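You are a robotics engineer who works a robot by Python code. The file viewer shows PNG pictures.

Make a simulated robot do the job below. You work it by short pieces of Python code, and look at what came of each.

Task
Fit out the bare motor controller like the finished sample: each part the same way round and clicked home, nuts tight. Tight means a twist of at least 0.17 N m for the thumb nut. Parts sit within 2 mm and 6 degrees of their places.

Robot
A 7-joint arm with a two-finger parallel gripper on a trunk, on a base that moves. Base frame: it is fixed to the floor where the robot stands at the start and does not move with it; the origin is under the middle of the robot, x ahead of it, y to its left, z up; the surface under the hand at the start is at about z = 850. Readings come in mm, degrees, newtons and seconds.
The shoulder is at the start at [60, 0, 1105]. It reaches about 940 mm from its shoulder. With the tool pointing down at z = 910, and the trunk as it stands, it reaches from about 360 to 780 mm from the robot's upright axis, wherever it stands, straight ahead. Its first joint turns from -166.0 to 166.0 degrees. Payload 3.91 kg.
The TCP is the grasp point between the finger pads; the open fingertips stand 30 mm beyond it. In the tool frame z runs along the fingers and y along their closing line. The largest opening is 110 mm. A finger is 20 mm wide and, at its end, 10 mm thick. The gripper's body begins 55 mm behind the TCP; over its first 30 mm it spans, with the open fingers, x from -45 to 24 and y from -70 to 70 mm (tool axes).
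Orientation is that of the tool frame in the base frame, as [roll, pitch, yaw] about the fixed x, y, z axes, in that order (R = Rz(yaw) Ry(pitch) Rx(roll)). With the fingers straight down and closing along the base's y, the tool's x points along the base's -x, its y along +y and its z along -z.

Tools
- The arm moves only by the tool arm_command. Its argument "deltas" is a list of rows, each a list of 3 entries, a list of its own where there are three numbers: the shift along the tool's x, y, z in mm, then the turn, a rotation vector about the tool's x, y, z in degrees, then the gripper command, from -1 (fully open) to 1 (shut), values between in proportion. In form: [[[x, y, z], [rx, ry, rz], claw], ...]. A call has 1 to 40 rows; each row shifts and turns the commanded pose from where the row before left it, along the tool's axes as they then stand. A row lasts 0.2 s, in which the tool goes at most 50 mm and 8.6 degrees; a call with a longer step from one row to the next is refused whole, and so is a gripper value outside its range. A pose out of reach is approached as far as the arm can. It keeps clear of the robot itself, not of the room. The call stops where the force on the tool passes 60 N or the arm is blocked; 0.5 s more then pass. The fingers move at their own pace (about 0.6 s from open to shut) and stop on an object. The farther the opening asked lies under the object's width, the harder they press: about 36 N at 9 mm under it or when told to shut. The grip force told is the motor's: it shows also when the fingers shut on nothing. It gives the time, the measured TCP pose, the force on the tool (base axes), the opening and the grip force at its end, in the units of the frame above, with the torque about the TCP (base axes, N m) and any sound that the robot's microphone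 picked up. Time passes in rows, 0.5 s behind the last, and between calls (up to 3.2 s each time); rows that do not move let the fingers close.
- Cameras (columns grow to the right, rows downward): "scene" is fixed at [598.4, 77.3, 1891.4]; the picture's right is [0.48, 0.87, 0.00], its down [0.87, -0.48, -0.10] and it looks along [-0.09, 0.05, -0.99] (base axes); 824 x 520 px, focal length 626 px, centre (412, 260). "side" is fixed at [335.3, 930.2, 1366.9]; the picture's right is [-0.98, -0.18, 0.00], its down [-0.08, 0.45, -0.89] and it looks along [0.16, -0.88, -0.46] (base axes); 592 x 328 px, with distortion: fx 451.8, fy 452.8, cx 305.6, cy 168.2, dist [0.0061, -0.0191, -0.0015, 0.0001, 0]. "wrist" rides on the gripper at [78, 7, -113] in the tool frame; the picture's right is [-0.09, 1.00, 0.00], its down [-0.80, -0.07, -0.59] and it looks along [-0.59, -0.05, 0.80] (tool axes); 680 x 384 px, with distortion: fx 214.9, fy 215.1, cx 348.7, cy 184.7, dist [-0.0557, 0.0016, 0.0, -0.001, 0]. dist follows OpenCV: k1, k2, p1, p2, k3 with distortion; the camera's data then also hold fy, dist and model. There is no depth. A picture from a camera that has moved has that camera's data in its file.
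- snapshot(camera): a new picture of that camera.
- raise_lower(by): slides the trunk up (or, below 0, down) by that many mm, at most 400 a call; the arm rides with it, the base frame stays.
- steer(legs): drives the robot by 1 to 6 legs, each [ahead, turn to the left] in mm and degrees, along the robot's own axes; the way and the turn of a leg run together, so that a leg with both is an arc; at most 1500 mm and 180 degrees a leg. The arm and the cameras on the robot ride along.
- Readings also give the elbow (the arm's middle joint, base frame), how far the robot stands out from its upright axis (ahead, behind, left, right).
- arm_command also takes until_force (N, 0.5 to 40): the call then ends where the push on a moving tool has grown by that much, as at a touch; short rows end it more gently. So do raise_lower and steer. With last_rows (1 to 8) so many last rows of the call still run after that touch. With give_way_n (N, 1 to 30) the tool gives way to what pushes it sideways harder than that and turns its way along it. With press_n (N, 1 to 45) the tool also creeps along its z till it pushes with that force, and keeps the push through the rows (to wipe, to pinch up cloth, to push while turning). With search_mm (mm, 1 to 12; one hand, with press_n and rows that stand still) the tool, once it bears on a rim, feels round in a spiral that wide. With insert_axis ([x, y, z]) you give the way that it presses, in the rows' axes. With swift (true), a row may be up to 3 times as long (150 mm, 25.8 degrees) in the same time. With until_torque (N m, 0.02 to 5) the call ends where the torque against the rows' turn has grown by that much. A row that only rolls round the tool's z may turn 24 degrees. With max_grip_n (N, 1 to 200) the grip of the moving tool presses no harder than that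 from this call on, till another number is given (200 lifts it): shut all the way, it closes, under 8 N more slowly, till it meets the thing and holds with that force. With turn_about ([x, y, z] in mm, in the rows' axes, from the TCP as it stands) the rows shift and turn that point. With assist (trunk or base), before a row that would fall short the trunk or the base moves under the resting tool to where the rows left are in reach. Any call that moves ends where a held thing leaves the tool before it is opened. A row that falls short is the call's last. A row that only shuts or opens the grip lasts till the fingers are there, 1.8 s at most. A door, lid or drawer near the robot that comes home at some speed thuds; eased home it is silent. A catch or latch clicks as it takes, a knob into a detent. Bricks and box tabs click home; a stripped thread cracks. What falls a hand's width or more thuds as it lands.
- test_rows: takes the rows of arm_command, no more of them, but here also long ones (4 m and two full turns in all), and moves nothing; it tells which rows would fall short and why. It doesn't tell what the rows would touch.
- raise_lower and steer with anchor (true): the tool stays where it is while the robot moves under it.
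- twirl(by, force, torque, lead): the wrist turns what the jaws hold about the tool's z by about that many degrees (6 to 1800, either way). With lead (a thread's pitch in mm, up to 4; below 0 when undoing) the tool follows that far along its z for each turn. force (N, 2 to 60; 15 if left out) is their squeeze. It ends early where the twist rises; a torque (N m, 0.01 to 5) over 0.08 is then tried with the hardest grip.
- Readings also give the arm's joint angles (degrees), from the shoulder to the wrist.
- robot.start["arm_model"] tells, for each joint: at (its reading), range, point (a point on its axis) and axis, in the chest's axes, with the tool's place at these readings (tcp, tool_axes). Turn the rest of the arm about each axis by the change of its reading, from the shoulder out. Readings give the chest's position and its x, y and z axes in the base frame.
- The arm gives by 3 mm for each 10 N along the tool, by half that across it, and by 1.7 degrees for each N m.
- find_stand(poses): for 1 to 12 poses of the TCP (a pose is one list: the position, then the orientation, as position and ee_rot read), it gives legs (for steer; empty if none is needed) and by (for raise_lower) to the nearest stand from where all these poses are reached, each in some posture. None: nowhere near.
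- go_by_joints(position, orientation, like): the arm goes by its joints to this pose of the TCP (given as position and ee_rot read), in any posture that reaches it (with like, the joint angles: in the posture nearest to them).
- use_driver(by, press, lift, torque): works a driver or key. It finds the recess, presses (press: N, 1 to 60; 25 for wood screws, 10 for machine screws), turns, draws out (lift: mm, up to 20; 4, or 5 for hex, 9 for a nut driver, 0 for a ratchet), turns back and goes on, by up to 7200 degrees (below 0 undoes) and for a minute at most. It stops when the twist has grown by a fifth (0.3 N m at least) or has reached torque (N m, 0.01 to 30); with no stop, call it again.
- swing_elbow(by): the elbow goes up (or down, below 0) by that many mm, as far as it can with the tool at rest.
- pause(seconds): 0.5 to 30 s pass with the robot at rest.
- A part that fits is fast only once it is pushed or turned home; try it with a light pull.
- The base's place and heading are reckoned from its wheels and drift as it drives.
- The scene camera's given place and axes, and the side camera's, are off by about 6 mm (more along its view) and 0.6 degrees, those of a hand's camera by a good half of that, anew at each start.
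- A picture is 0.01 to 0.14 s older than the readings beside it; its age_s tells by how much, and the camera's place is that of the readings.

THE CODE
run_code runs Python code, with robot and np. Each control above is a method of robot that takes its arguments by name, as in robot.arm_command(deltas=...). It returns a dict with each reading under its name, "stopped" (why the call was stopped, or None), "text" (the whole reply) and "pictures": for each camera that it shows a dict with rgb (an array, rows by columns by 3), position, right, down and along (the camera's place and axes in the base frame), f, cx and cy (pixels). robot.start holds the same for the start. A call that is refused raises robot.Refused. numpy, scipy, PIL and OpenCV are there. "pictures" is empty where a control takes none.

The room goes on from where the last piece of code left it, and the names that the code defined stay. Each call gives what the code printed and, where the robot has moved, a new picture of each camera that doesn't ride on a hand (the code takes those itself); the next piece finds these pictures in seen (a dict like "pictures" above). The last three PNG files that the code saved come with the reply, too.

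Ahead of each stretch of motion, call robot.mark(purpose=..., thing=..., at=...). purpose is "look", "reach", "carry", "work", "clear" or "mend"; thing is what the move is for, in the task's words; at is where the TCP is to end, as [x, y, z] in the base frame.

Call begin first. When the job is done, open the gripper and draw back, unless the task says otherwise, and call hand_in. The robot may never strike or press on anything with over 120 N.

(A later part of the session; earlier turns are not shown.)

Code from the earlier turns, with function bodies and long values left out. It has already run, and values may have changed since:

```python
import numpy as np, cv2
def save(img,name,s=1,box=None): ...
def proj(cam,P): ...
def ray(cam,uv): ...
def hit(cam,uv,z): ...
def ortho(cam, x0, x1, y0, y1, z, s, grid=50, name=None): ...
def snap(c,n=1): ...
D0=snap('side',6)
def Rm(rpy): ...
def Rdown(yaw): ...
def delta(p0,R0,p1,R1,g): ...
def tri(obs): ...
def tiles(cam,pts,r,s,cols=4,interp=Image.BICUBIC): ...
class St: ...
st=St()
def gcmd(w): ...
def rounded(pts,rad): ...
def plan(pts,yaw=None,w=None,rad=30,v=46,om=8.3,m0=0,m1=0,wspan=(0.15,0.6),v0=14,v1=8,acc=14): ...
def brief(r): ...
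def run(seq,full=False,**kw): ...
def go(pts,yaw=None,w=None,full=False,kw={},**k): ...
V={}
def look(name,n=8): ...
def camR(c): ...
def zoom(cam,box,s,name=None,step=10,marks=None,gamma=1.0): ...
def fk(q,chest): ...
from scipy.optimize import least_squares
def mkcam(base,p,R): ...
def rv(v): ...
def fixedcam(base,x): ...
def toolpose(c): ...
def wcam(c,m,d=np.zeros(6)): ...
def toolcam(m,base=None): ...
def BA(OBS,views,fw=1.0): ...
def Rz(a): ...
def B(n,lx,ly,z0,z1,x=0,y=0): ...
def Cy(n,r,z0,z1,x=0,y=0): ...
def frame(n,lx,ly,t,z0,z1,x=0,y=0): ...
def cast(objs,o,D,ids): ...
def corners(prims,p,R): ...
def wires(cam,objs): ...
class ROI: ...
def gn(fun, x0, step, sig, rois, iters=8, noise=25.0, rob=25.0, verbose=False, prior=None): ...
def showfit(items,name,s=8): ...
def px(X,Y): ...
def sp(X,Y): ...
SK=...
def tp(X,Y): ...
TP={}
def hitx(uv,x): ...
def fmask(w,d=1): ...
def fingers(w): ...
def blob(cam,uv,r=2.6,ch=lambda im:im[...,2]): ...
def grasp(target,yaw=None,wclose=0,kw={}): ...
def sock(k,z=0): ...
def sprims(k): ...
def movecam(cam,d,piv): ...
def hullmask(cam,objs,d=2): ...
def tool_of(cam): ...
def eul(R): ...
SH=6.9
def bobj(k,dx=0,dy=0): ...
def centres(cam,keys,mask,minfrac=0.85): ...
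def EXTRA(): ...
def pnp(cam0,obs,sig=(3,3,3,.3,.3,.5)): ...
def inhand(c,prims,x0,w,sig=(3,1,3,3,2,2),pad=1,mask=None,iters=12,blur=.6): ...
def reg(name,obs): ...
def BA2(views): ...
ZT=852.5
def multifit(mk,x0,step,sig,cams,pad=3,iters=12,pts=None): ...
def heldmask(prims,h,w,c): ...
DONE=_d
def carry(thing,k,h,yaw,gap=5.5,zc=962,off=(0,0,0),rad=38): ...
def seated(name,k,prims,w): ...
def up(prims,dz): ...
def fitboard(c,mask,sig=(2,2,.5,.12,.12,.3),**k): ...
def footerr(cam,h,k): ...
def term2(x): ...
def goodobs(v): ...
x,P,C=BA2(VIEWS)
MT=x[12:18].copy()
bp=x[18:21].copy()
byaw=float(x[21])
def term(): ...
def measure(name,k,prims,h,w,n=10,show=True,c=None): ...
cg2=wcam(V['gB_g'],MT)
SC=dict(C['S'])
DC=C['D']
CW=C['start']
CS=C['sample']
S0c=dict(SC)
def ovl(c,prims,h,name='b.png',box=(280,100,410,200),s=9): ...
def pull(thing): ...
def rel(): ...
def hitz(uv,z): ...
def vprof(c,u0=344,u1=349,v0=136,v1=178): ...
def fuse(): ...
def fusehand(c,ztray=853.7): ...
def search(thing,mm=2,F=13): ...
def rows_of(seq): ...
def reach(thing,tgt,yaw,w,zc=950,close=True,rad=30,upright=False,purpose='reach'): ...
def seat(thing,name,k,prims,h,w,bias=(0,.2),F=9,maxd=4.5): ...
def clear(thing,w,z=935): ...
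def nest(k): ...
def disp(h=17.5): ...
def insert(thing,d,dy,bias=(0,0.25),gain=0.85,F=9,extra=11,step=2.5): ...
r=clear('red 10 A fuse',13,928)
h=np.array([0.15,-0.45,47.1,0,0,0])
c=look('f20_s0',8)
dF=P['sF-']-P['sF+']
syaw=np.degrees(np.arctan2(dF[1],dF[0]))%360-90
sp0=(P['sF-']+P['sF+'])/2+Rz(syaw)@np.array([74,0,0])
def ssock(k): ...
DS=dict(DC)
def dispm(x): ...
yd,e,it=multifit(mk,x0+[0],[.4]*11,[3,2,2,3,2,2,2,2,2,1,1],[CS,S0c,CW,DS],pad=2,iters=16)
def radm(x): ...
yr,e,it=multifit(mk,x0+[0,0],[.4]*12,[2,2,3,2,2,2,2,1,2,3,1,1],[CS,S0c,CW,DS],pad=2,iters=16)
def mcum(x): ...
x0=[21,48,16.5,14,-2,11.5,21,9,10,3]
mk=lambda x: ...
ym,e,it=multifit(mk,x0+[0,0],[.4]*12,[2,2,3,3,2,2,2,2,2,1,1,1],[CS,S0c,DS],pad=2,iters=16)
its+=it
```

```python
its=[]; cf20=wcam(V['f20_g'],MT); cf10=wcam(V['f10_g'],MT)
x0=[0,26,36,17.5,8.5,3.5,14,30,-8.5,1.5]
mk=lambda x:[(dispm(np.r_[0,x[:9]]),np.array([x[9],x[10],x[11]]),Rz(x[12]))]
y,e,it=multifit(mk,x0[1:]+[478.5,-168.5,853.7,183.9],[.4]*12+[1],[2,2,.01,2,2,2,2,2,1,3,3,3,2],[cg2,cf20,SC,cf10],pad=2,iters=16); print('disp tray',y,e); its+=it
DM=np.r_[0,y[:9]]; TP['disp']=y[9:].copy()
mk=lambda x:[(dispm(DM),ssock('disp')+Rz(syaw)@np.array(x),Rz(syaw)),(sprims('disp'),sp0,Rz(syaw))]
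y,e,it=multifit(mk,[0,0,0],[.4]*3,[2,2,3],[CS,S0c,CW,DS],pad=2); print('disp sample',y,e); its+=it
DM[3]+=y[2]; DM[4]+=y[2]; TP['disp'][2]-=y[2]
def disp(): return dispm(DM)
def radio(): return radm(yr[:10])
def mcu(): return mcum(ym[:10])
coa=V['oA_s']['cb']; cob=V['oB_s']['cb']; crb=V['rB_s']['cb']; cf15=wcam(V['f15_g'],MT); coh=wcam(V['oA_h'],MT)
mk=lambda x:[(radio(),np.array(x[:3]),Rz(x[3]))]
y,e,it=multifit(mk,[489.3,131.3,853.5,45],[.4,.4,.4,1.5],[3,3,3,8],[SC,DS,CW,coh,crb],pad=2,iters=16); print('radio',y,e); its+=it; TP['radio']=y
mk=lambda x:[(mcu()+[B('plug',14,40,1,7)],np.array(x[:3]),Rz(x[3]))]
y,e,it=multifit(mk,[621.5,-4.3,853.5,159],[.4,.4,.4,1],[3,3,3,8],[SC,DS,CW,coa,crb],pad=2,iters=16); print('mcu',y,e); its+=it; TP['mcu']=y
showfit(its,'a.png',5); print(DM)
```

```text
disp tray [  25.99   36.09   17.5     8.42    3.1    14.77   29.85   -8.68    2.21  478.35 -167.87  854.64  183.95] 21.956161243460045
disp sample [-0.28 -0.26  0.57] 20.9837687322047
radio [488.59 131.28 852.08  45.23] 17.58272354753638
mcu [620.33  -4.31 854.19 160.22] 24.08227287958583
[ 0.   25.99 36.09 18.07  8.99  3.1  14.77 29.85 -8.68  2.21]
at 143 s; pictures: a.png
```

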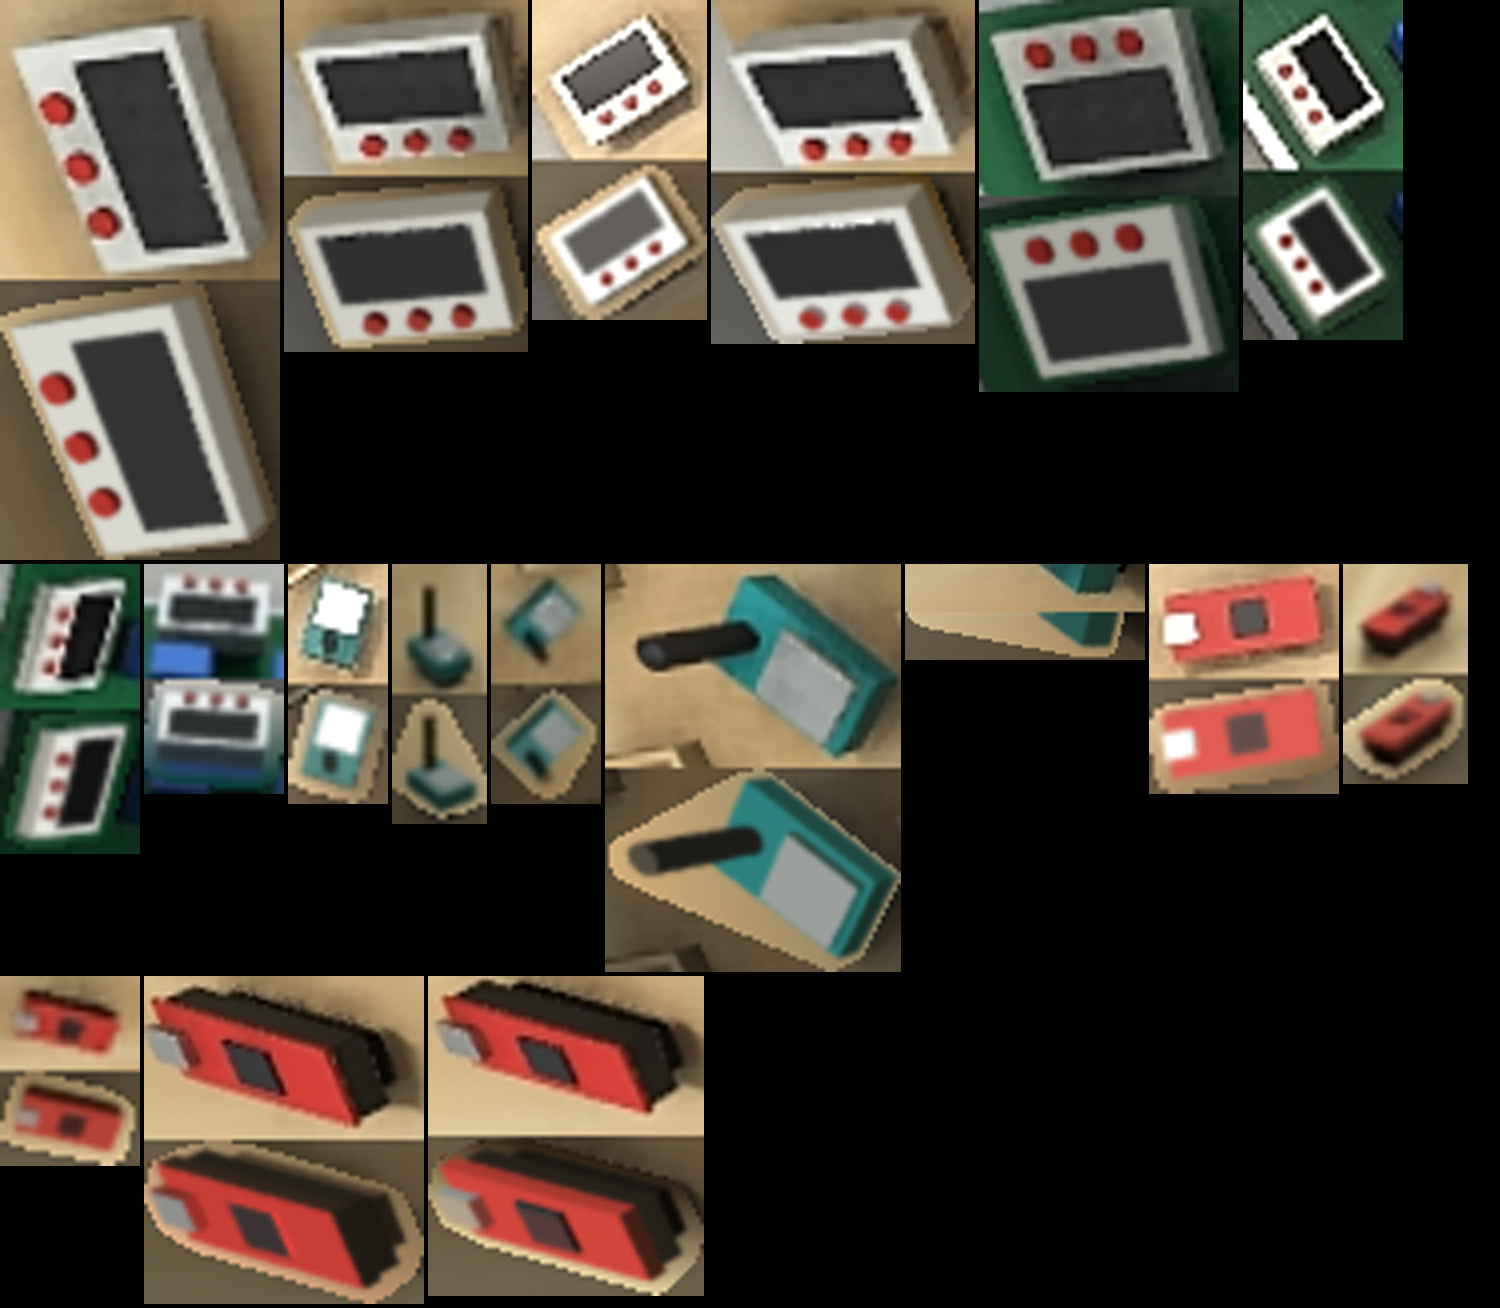

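```python
r=clear('yellow 20 A fuse',13,928)
if 'pop' not in r['text']:
    reach('display module',[478.4,-168.3,893],183.9,48,upright=True)
    c=look('disp_g',12); tp_=toolpose(c)[0]; print(tp_,st.p)
    for sg in(.01,3):
        h,e,it=inhand(c,disp(),[0,-.4,tp_[2]-854.1,180,0,0],35.8,sig=(3,.5,sg,1,.01,.01),iters=20,pad=2); print(h,e)
    ovl(c,disp(),h,box=(295,120,400,200),s=12)
```

```text
t=144.8 pos=[594.7, 444.9, 929.2] rot=[-180.0, 0.5, -175.8] F=[-0.2, 0.1, 0.7] M=[0.0, -0.04, 0.03] w=12.6 gf=0.1 stopped=None
   > joints allow a turn about the tool's z of: [150.0, -230.0]
t=149.2 pos=[476.9, -168.2, 892.1] rot=[179.9, 0.3, -176.2] F=[-0.5, 0.7, 1.4] M=[0.0, 0.03, 0.03] w=35.3 gf=36.6 stopped=None
   > joints allow a turn about the tool's z of: [250.0, -200.0]
[ 477.04 -168.11  890.92] [ 478.4 -168.3  893. ]
[ -1.82  -0.45  36.82 180.44  -0.    -0.  ] 25.967700499231654
[ -1.58  -0.41  36.45 180.2   -0.    -0.  ] 25.82327717253842
at 149 s; pictures: scene, side, b.png
```

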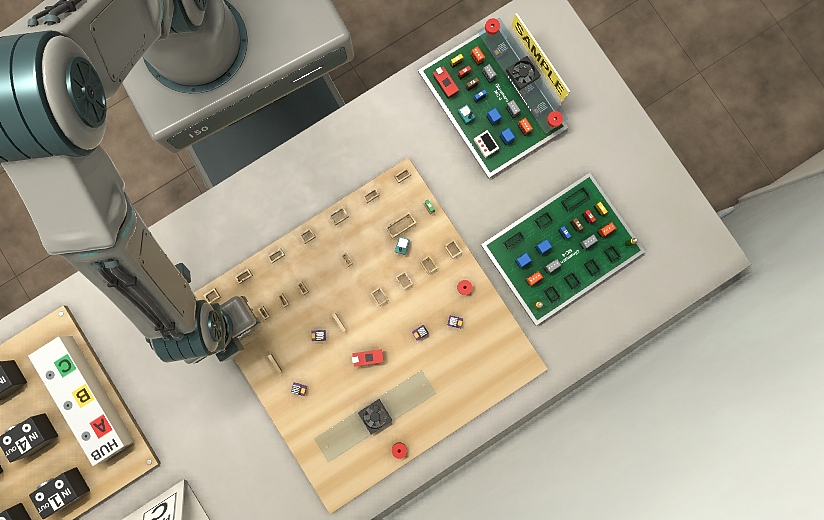

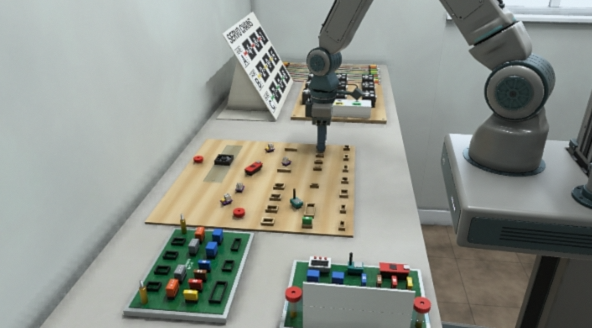

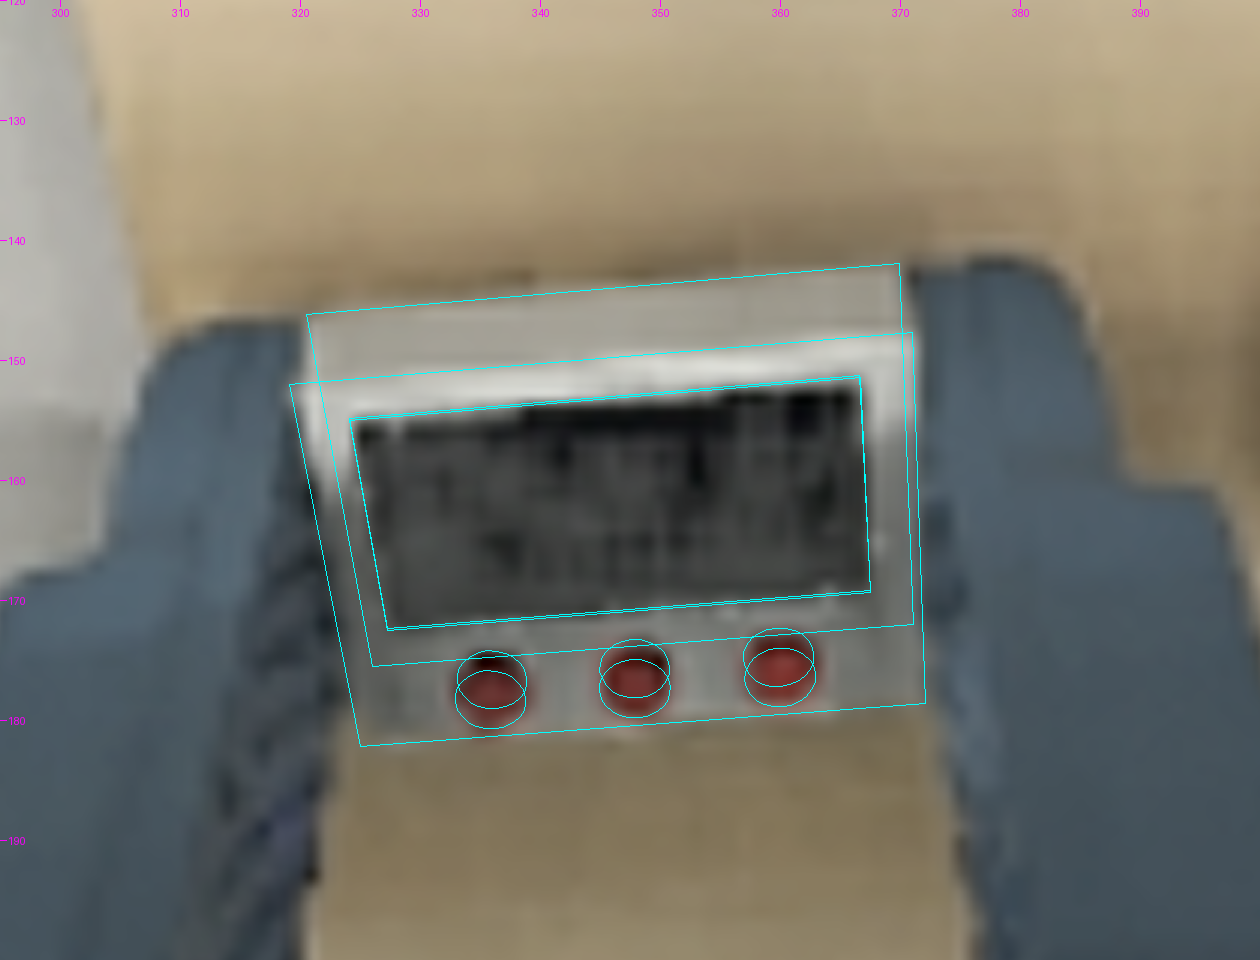

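```python
def carry(thing,k,h,yaw,gap=5.5,zc=962,off=(0,0,0),rad=38):
    R=Rdown(yaw); t=sock(k,SH+gap)-R@np.array(h[:3])+np.array(off)
    seq=plan([[st.p[0],st.p[1],zc],[t[0],t[1],zc],t],yaw,rad=rad,v0=8,v1=5,m0=22,m1=25)
    tx=robot.test_rows(deltas=rows_of(seq))['text']
    if 'every row' not in tx: raise RuntimeError(tx)
    robot.mark(purpose='carry',thing=thing,at=[float(t[0]),float(t[1]),float(t[2]-gap-SH)])
    return run(seq)
h=np.array([-1.7,-0.45,36.7,180.2,0,0])
carry('display module','disp',h,byaw+360,gap=6.5,zc=950)
d,dy=measure('disp_s','disp',disp(),h,35.3)
save(V['disp_s']['rgb'],'b.png',2.2)
```

```text
t=151.4 pos=[502.3, -48.3, 950.4] rot=[-179.8, 0.0, -125.9] F=[0.1, 0.2, -0.4] M=[0.08, -0.03, 0.01] w=0.0 gf=25.5 stopped=stopped in row 9: the held thing left the tool; the commanded pose is now the measured one
   > joints allow a turn about the tool's z of: [290.0, -170.0]
   > stopped in row 9: the held thing left the tool; the commanded pose is now the measured one
Traceback (most recent call last):
  File "code24", line 35, in fitboard
    obs=centres(cam,list(SK),mask,minfrac); cam,res=pnp(cam0,obs,sig)
                                                    ~~~^^^^^^^^^^^^^^
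  File "code24", line 30, in pnp
    s=least_squares(lambda x:np.r_[((proj(movecam(cam0,x,piv),Q)-U)*w).ravel()/0.2,x/np.array(sig)],np.zeros(6),loss='soft_l1')
  File "code24", line 30, in <lambda>
    s=least_squares(lambda x:np.r_[((proj(movecam(cam0,x,piv),Q)-U)*w).ravel()/0.2,x/np.array(sig)],np.zeros(6),loss='soft_l1')
                                     ~~~~^^^^^^^^^^^^^^^^^^^^^^^
  File "code2", line 5, in proj
    P=np.asarray(P,float); d=P-np.asarray(cam['position'])
                             ~^~~~~~~~~~~~~~~~~~~~~~~~~~~~
ValueError: operands could not be broadcast together with shapes (0,) (3,)
at 152 s; pictures: scene, side
```

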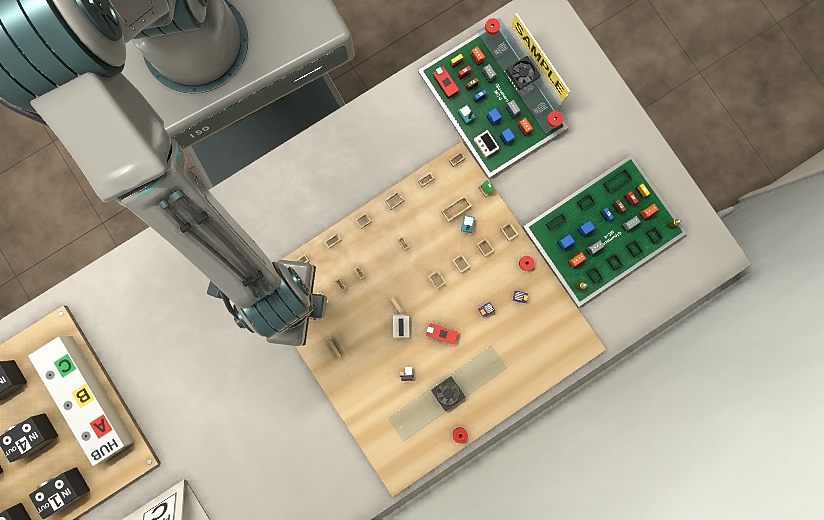

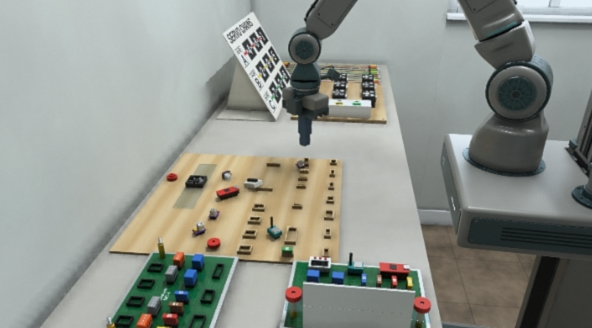

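```python
print(st.r['text'])
st.p=np.array(st.r['position'],float); st.yaw=st.r['ee_rot'][2]%360
def scene(n=5):
    c=dict(SC); c['rgb']=snap('scene',n)['rgb']; return c
def side(n=5):
    c=dict(DC); c['rgb']=snap('side',n)['rgb']; return c
S2=scene(); D2=side(); c=look('mis',8)
ortho(S2,300,860,-160,600,860,2.0,name='a.png')
zoom(D2,(100,140,360,328),5.8,'b.png',gamma=.9)
save(c['rgb'],'c.png',2.2)
```

```text
clock: 151.4
position: [502.3, -48.3, 950.4]
ee_rot: [-179.8, 0.0, -125.9]
force: [0.1, 0.2, -0.4]
moment: [0.08, -0.03, 0.01]
gripper_width: 0.0
finger_force: 25.5
joint angles: [19.1, 29.0, 15.6, 117.0, -13.5, 35.3, -48.3]
elbow: [270.2, -59.7, 1417.2]
joints allow a turn about the tool's z of: [290.0, -170.0]
trunk travel left (down, up): [-550.0, 60.0]
robot x, y, heading: [-2.5, 1.6, 0.0]
stands out: [560.0, 250.0, 258.0, 258.0]
chest position: [-0.7, -1.6, 1104.8]
chest axes: [[1.0, 0.0045, 0.0004], [-0.0045, 1.0, 0.0013], [-0.0004, -0.0013, 1.0]]
stopped in row 9: the held thing left the tool; the commanded pose is now the measured one
at 152 s; pictures: a.png, b.png, c.png
```

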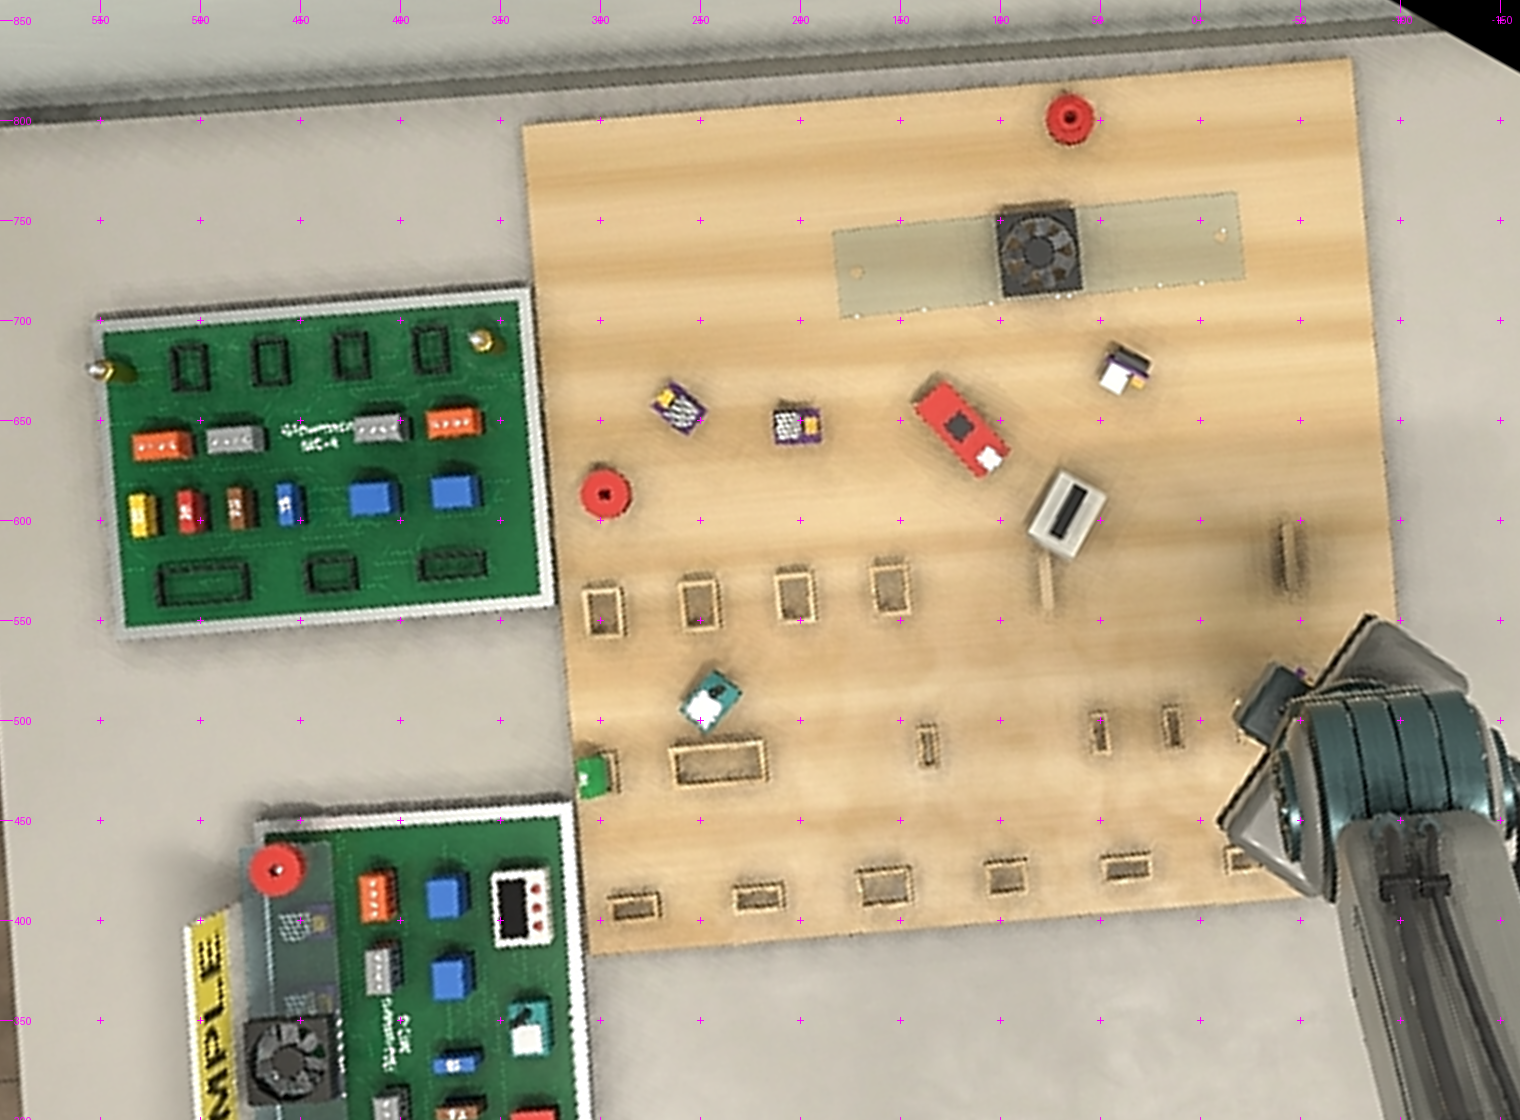

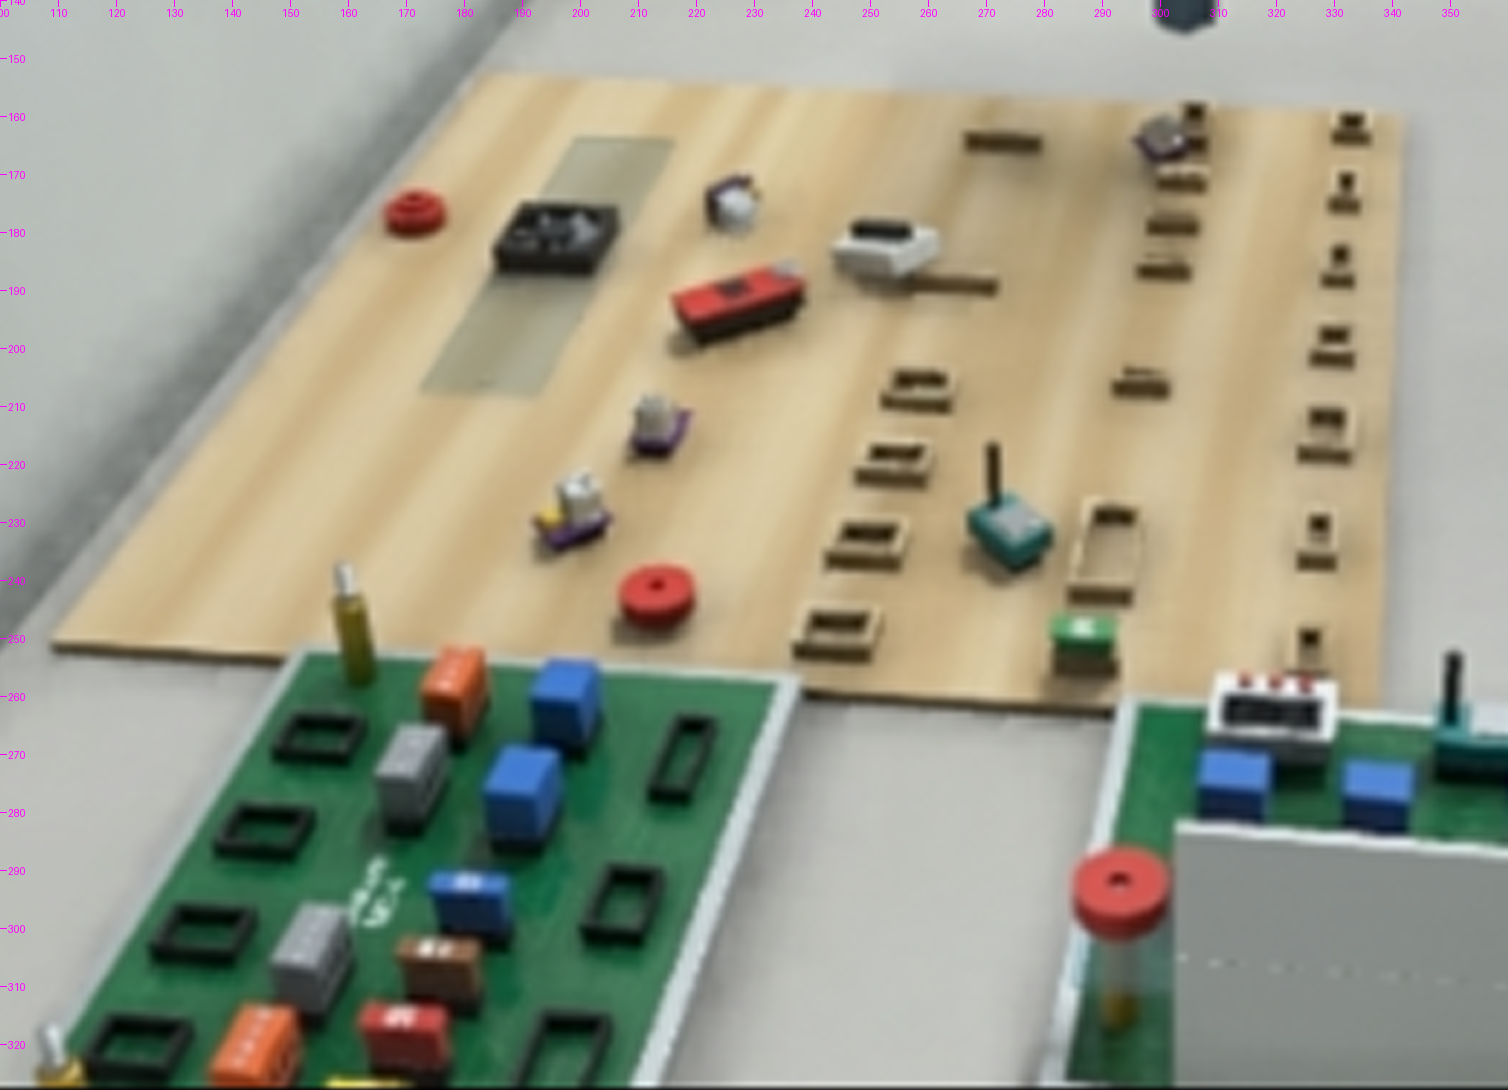

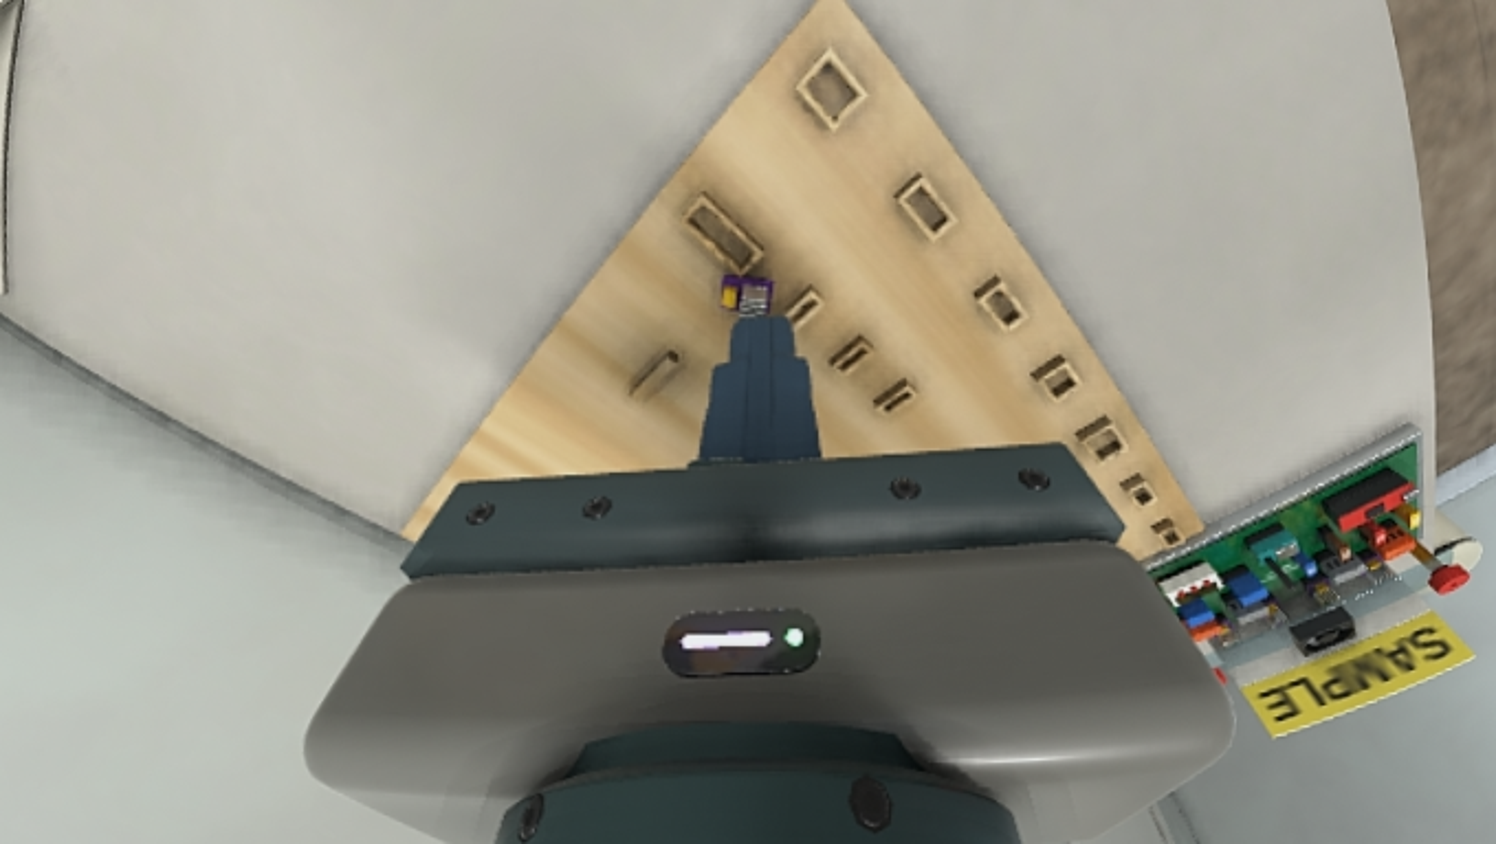

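```python
def fitnest(cams,q,lx=24.3,ly=18.3,yaw=4.5):
    mk=lambda x:[(frame('n',lx,ly,2.2,0,7.5),np.array([x[0],x[1],ZT]),Rz(x[2]))]
    y,e,it=multifit(mk,[q[0],q[1],yaw],[.5,.5,1.5],[4,4,1],cams); return y
nn=fitnest([S2,D2],(566,155)); n0=fitnest([SC,DS],(544.5,59.5),yaw=4); print(nn,n0)
print([fitnest([S2,D2],q) for q in((555,298),)],[fitnest([SC,DS],q,yaw=4) for q in((534.5,201.5),)])
st.w=0
reach('parts tray',[nn[0],nn[1],893],184.6,31,close=False,upright=True,purpose='mend')
c=look('nest_h',8); y=fitnest([wcam(c,MT)],nn); print(y,toolpose(c)[0])
save(c['rgb'],'a.png',2.2)
```

```text
[565.6  154.09   3.88] [544.15  58.82   4.63]
[array([553.67, 298.01,   3.77])] [array([533.7 , 202.06,   4.2 ])]
t=154.0 pos=[565.8, 154.0, 892.1] rot=[180.0, 0.0, -175.4] F=[-0.2, 0.1, -0.4] M=[0.01, 0.02, 0.02] w=31.2 gf=0.1 stopped=None
   > joints allow a turn about the tool's z of: [210.0, -230.0]
[565.66 155.35   5.62] [565.86 154.29 892.31]
at 154 s; pictures: scene, side, a.png
```

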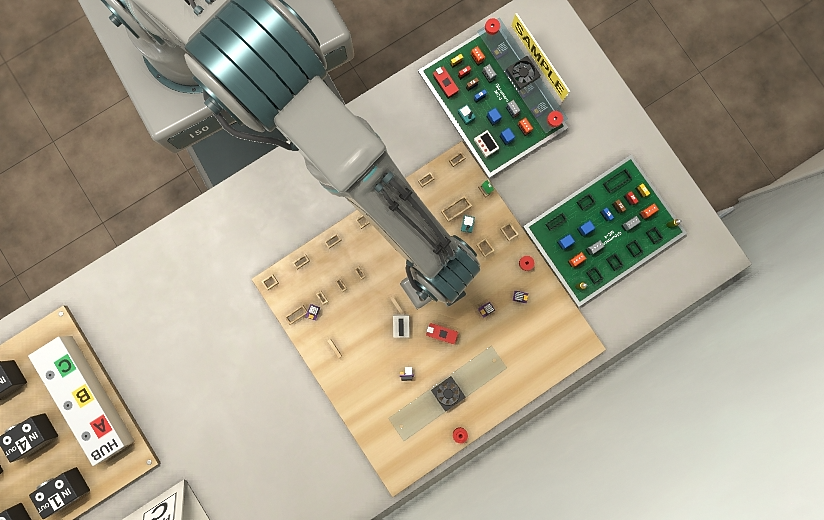

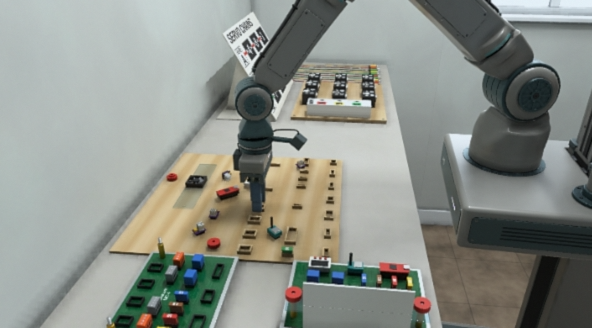

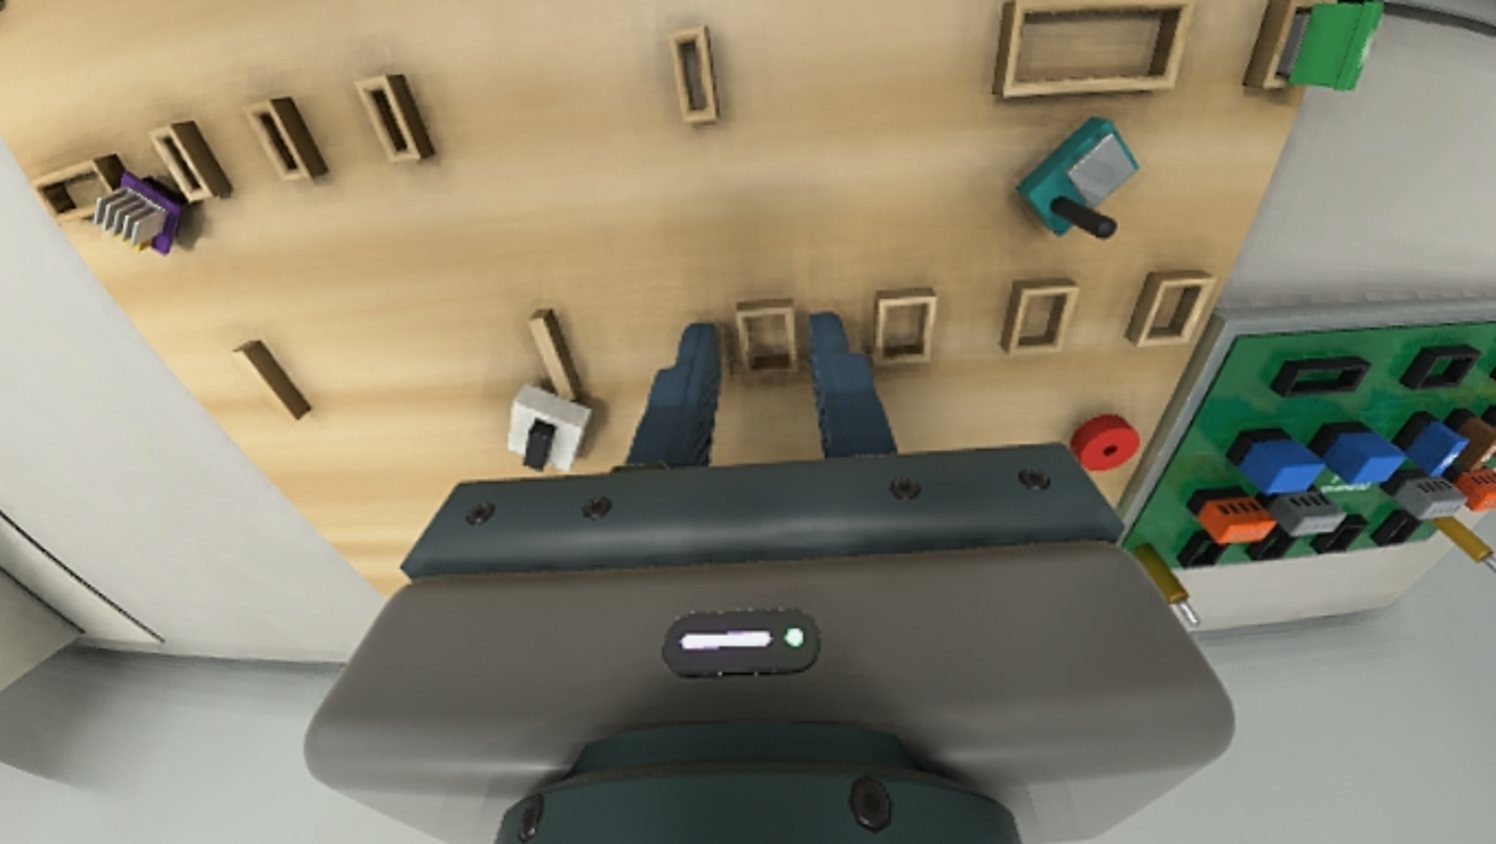

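```python
robot.mark(purpose='mend',thing='parts tray',at=[565.7,155.2,884])
p0=st.p+[0,1.0,0]; seq=[(p0+[0,0,-2*i],st.yaw,31) for i in range(1,9)]; seq+=[(seq[-1][0]+[0,0,1.8],st.yaw,31),(seq[-1][0]+[0,0,1.8],st.yaw,0)]
r=run(seq,until_force=3,last_rows=2); st.p[2]=r['position'][2]
c=look('nest_g',4); zoom(c,(280,100,410,200),8,'a.png')
```

```text
t=156.7 pos=[564.2, 153.7, 887.4] rot=[180.0, 0.0, -175.3] F=[0.6, 0.6, -2.6] M=[-0.01, -0.02, 0.01] w=19.0 gf=36.1 stopped=None
   > joints allow a turn about the tool's z of: [210.0, -230.0]
   > a touch in row 5; it went on from row 9
at 157 s; pictures: scene, side, a.png
```

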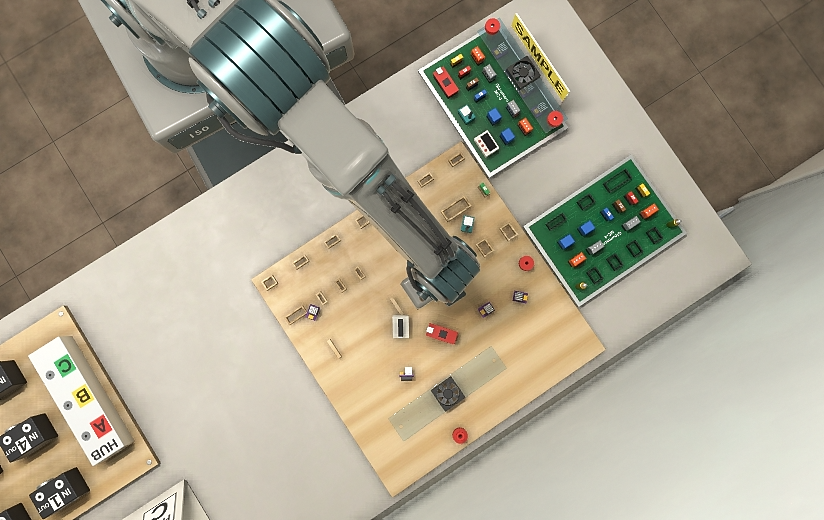

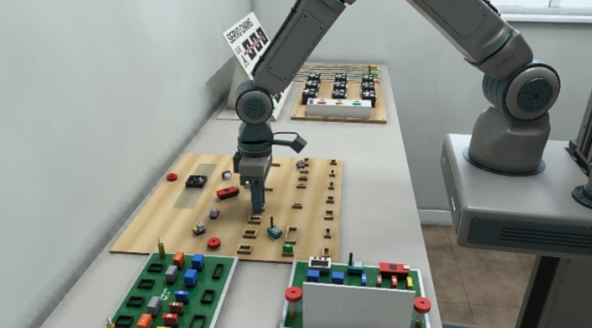

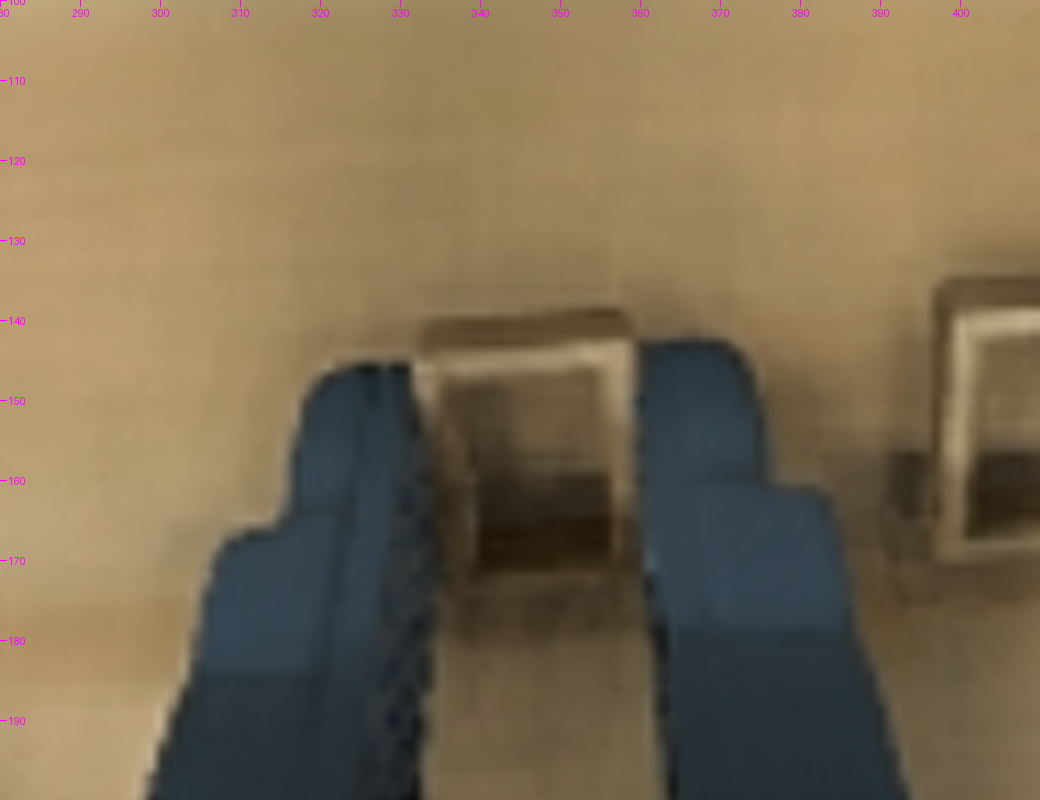

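```python
robot.mark(purpose='mend',thing='parts tray',at=[544.2,58.8,887])
tgt=st.p+np.array([544.2-564.6,58.8-153.9,-0.6])
seq=plan([tgt],st.yaw-0.4,v=12,v0=2,v1=2,acc=1.5)
r=run(seq)
S2=scene(); ortho(S2,330,860,-230,600,860,1.8,name='a.png')
```

```text
t=160.5 pos=[545.1, 60.1, 887.0] rot=[180.0, 0.1, -175.6] F=[-0.3, -0.3, 0.7] M=[0.18, -0.06, 0.11] w=19.0 gf=35.7 stopped=None
   > joints allow a turn about the tool's z of: [220.0, -230.0]
at 161 s; pictures: scene, side, a.png
```

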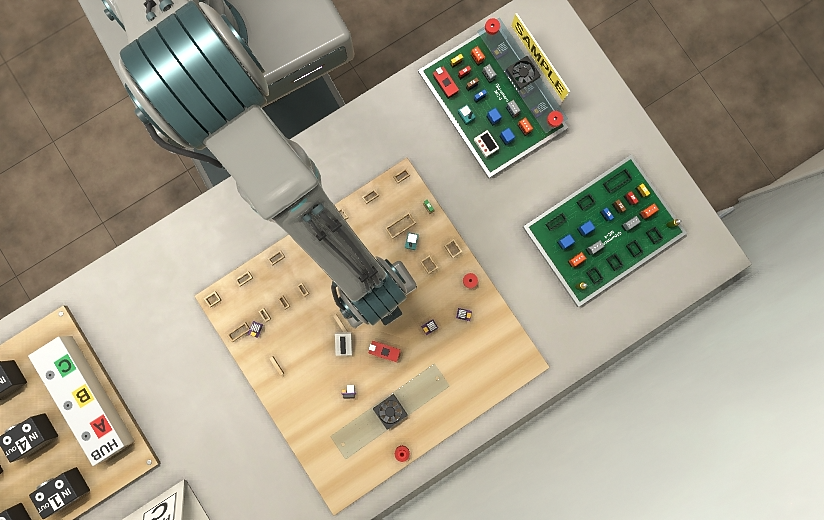

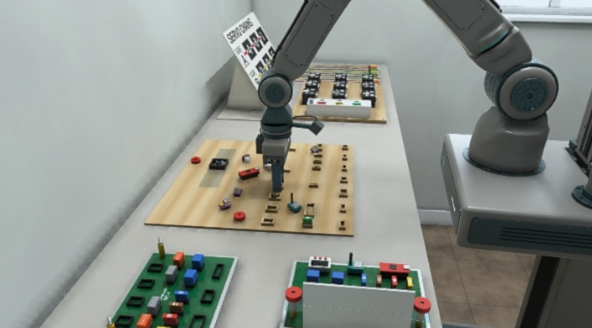

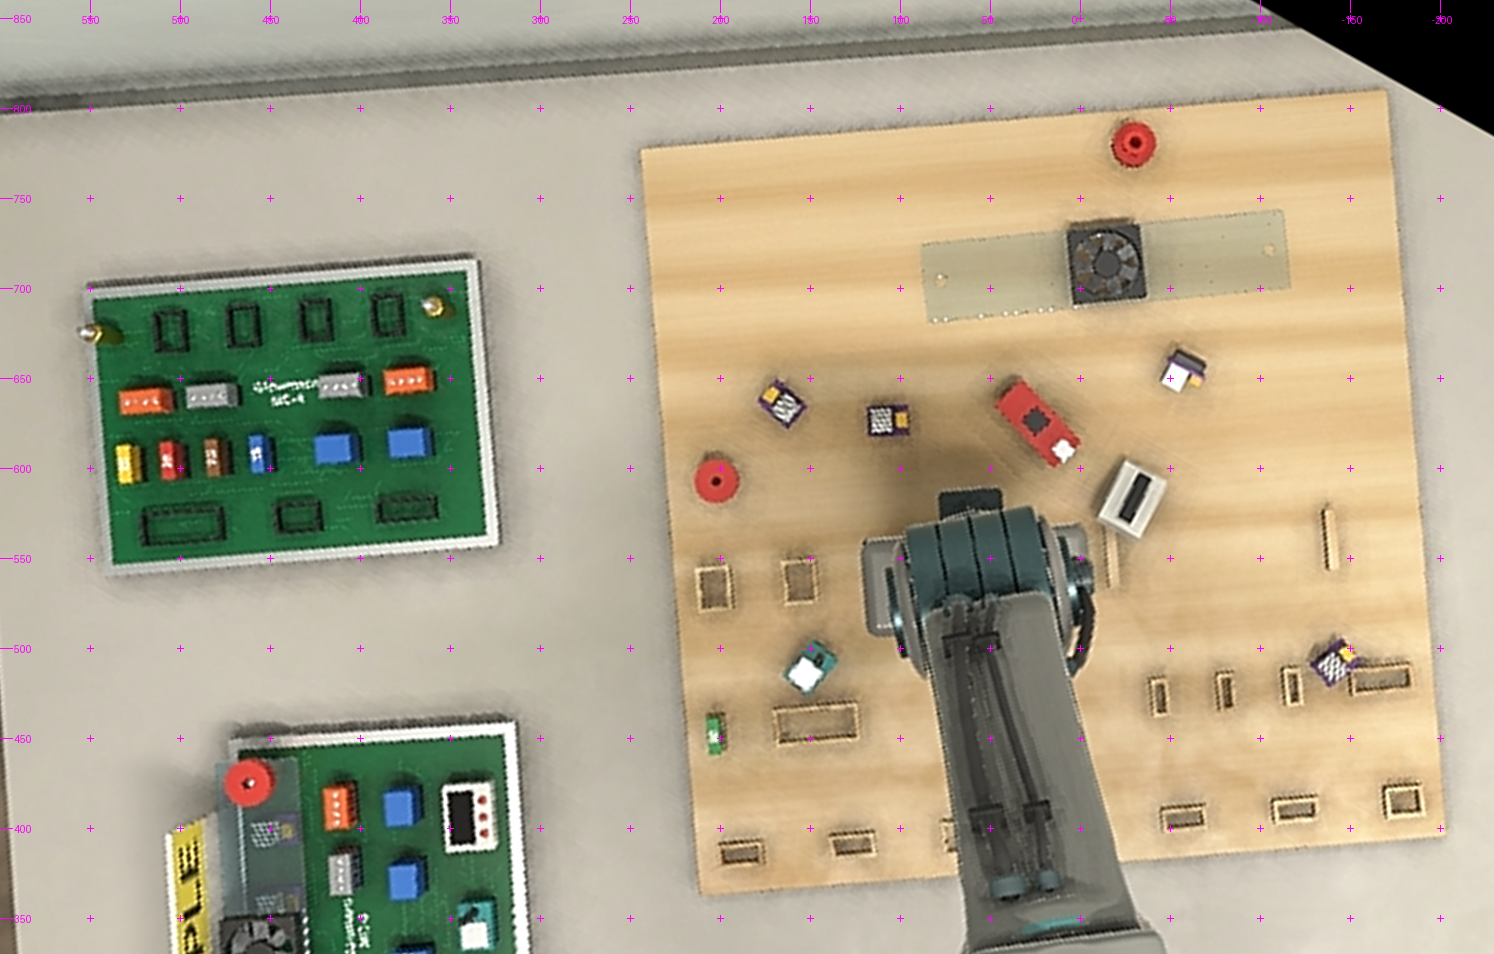

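```python
def findboard(cam,guess,yaw):
    global bp,byaw
    bp=np.array([guess[0],guess[1],bp[2]]); byaw=yaw
    for it in range(2):
        o=centres(cam,[k for k in SK if k not in DONE] ,np.ones(cam['rgb'].shape[:2],bool)); U=np.array([a[0] for a in o.values()]); Q=np.array([Rz(byaw).T@(a[1]-bp) for a in o.values()])
        s=least_squares(lambda x:(proj(cam,Q@Rz(x[2]).T+[x[0],x[1],bp[2]])-U).ravel(),[bp[0],bp[1],byaw],loss='soft_l1',f_scale=.3)
        bp=np.array([s.x[0],s.x[1],bp[2]]); byaw=float(s.x[2])
    print('board',bp,byaw,len(o),np.abs(s.fun).max().round(2))
bp0,byaw0=bp.copy(),byaw
q=hit(S2,np.array([[630.2,160.8],[528.6,228.2],[581,302],[682.5,234]]),bp[2]).mean(0); print(q)
findboard(S2,q,4.4)
clear('parts tray',31,915)
s=sock('radio')
reach('motor controller',[s[0],s[1],901],byaw+180,37,close=False,purpose='mend')
c=look('sock_h',6); cb,obs,res=fitboard(c,fmask(37,2),sig=(4,4,.5,.12,.12,1)); zoom(c,(250,80,450,220),6,'a.png',marks=wires(cb,[(sprims('radio'),bp,Rz(byaw))]))
```

```text
[630.9 438.1 861.3]
board [628.61 438.91 861.3 ] 4.592165246075583 7 0.21
t=162.4 pos=[545.0, 59.6, 916.1] rot=[-180.0, 0.1, -176.0] F=[0.1, 0.7, 0.7] M=[0.0, 0.03, -0.01] w=30.9 gf=0.1 stopped=None
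   > joints allow a turn about the tool's z of: [220.0, -230.0]
t=165.2 pos=[574.3, 432.0, 901.2] rot=[-179.6, 0.0, -175.6] F=[-0.4, -0.7, -0.2] M=[-0.02, -0.02, 0.01] w=36.6 gf=0.1 stopped=None
   > joints allow a turn about the tool's z of: [160.0, -230.0]
board: n 3 rms px 0.13 max 0.23 tool [573.49 433.53 900.49] [-179.63   -0.03 -175.62] | readings [573.79 432.25 901.61] [-179.6    -0.03 -175.63] | cmd (array([572.95, 432.43, 901.  ]), 184.59216524607558)
at 165 s; pictures: scene, side, a.png
```

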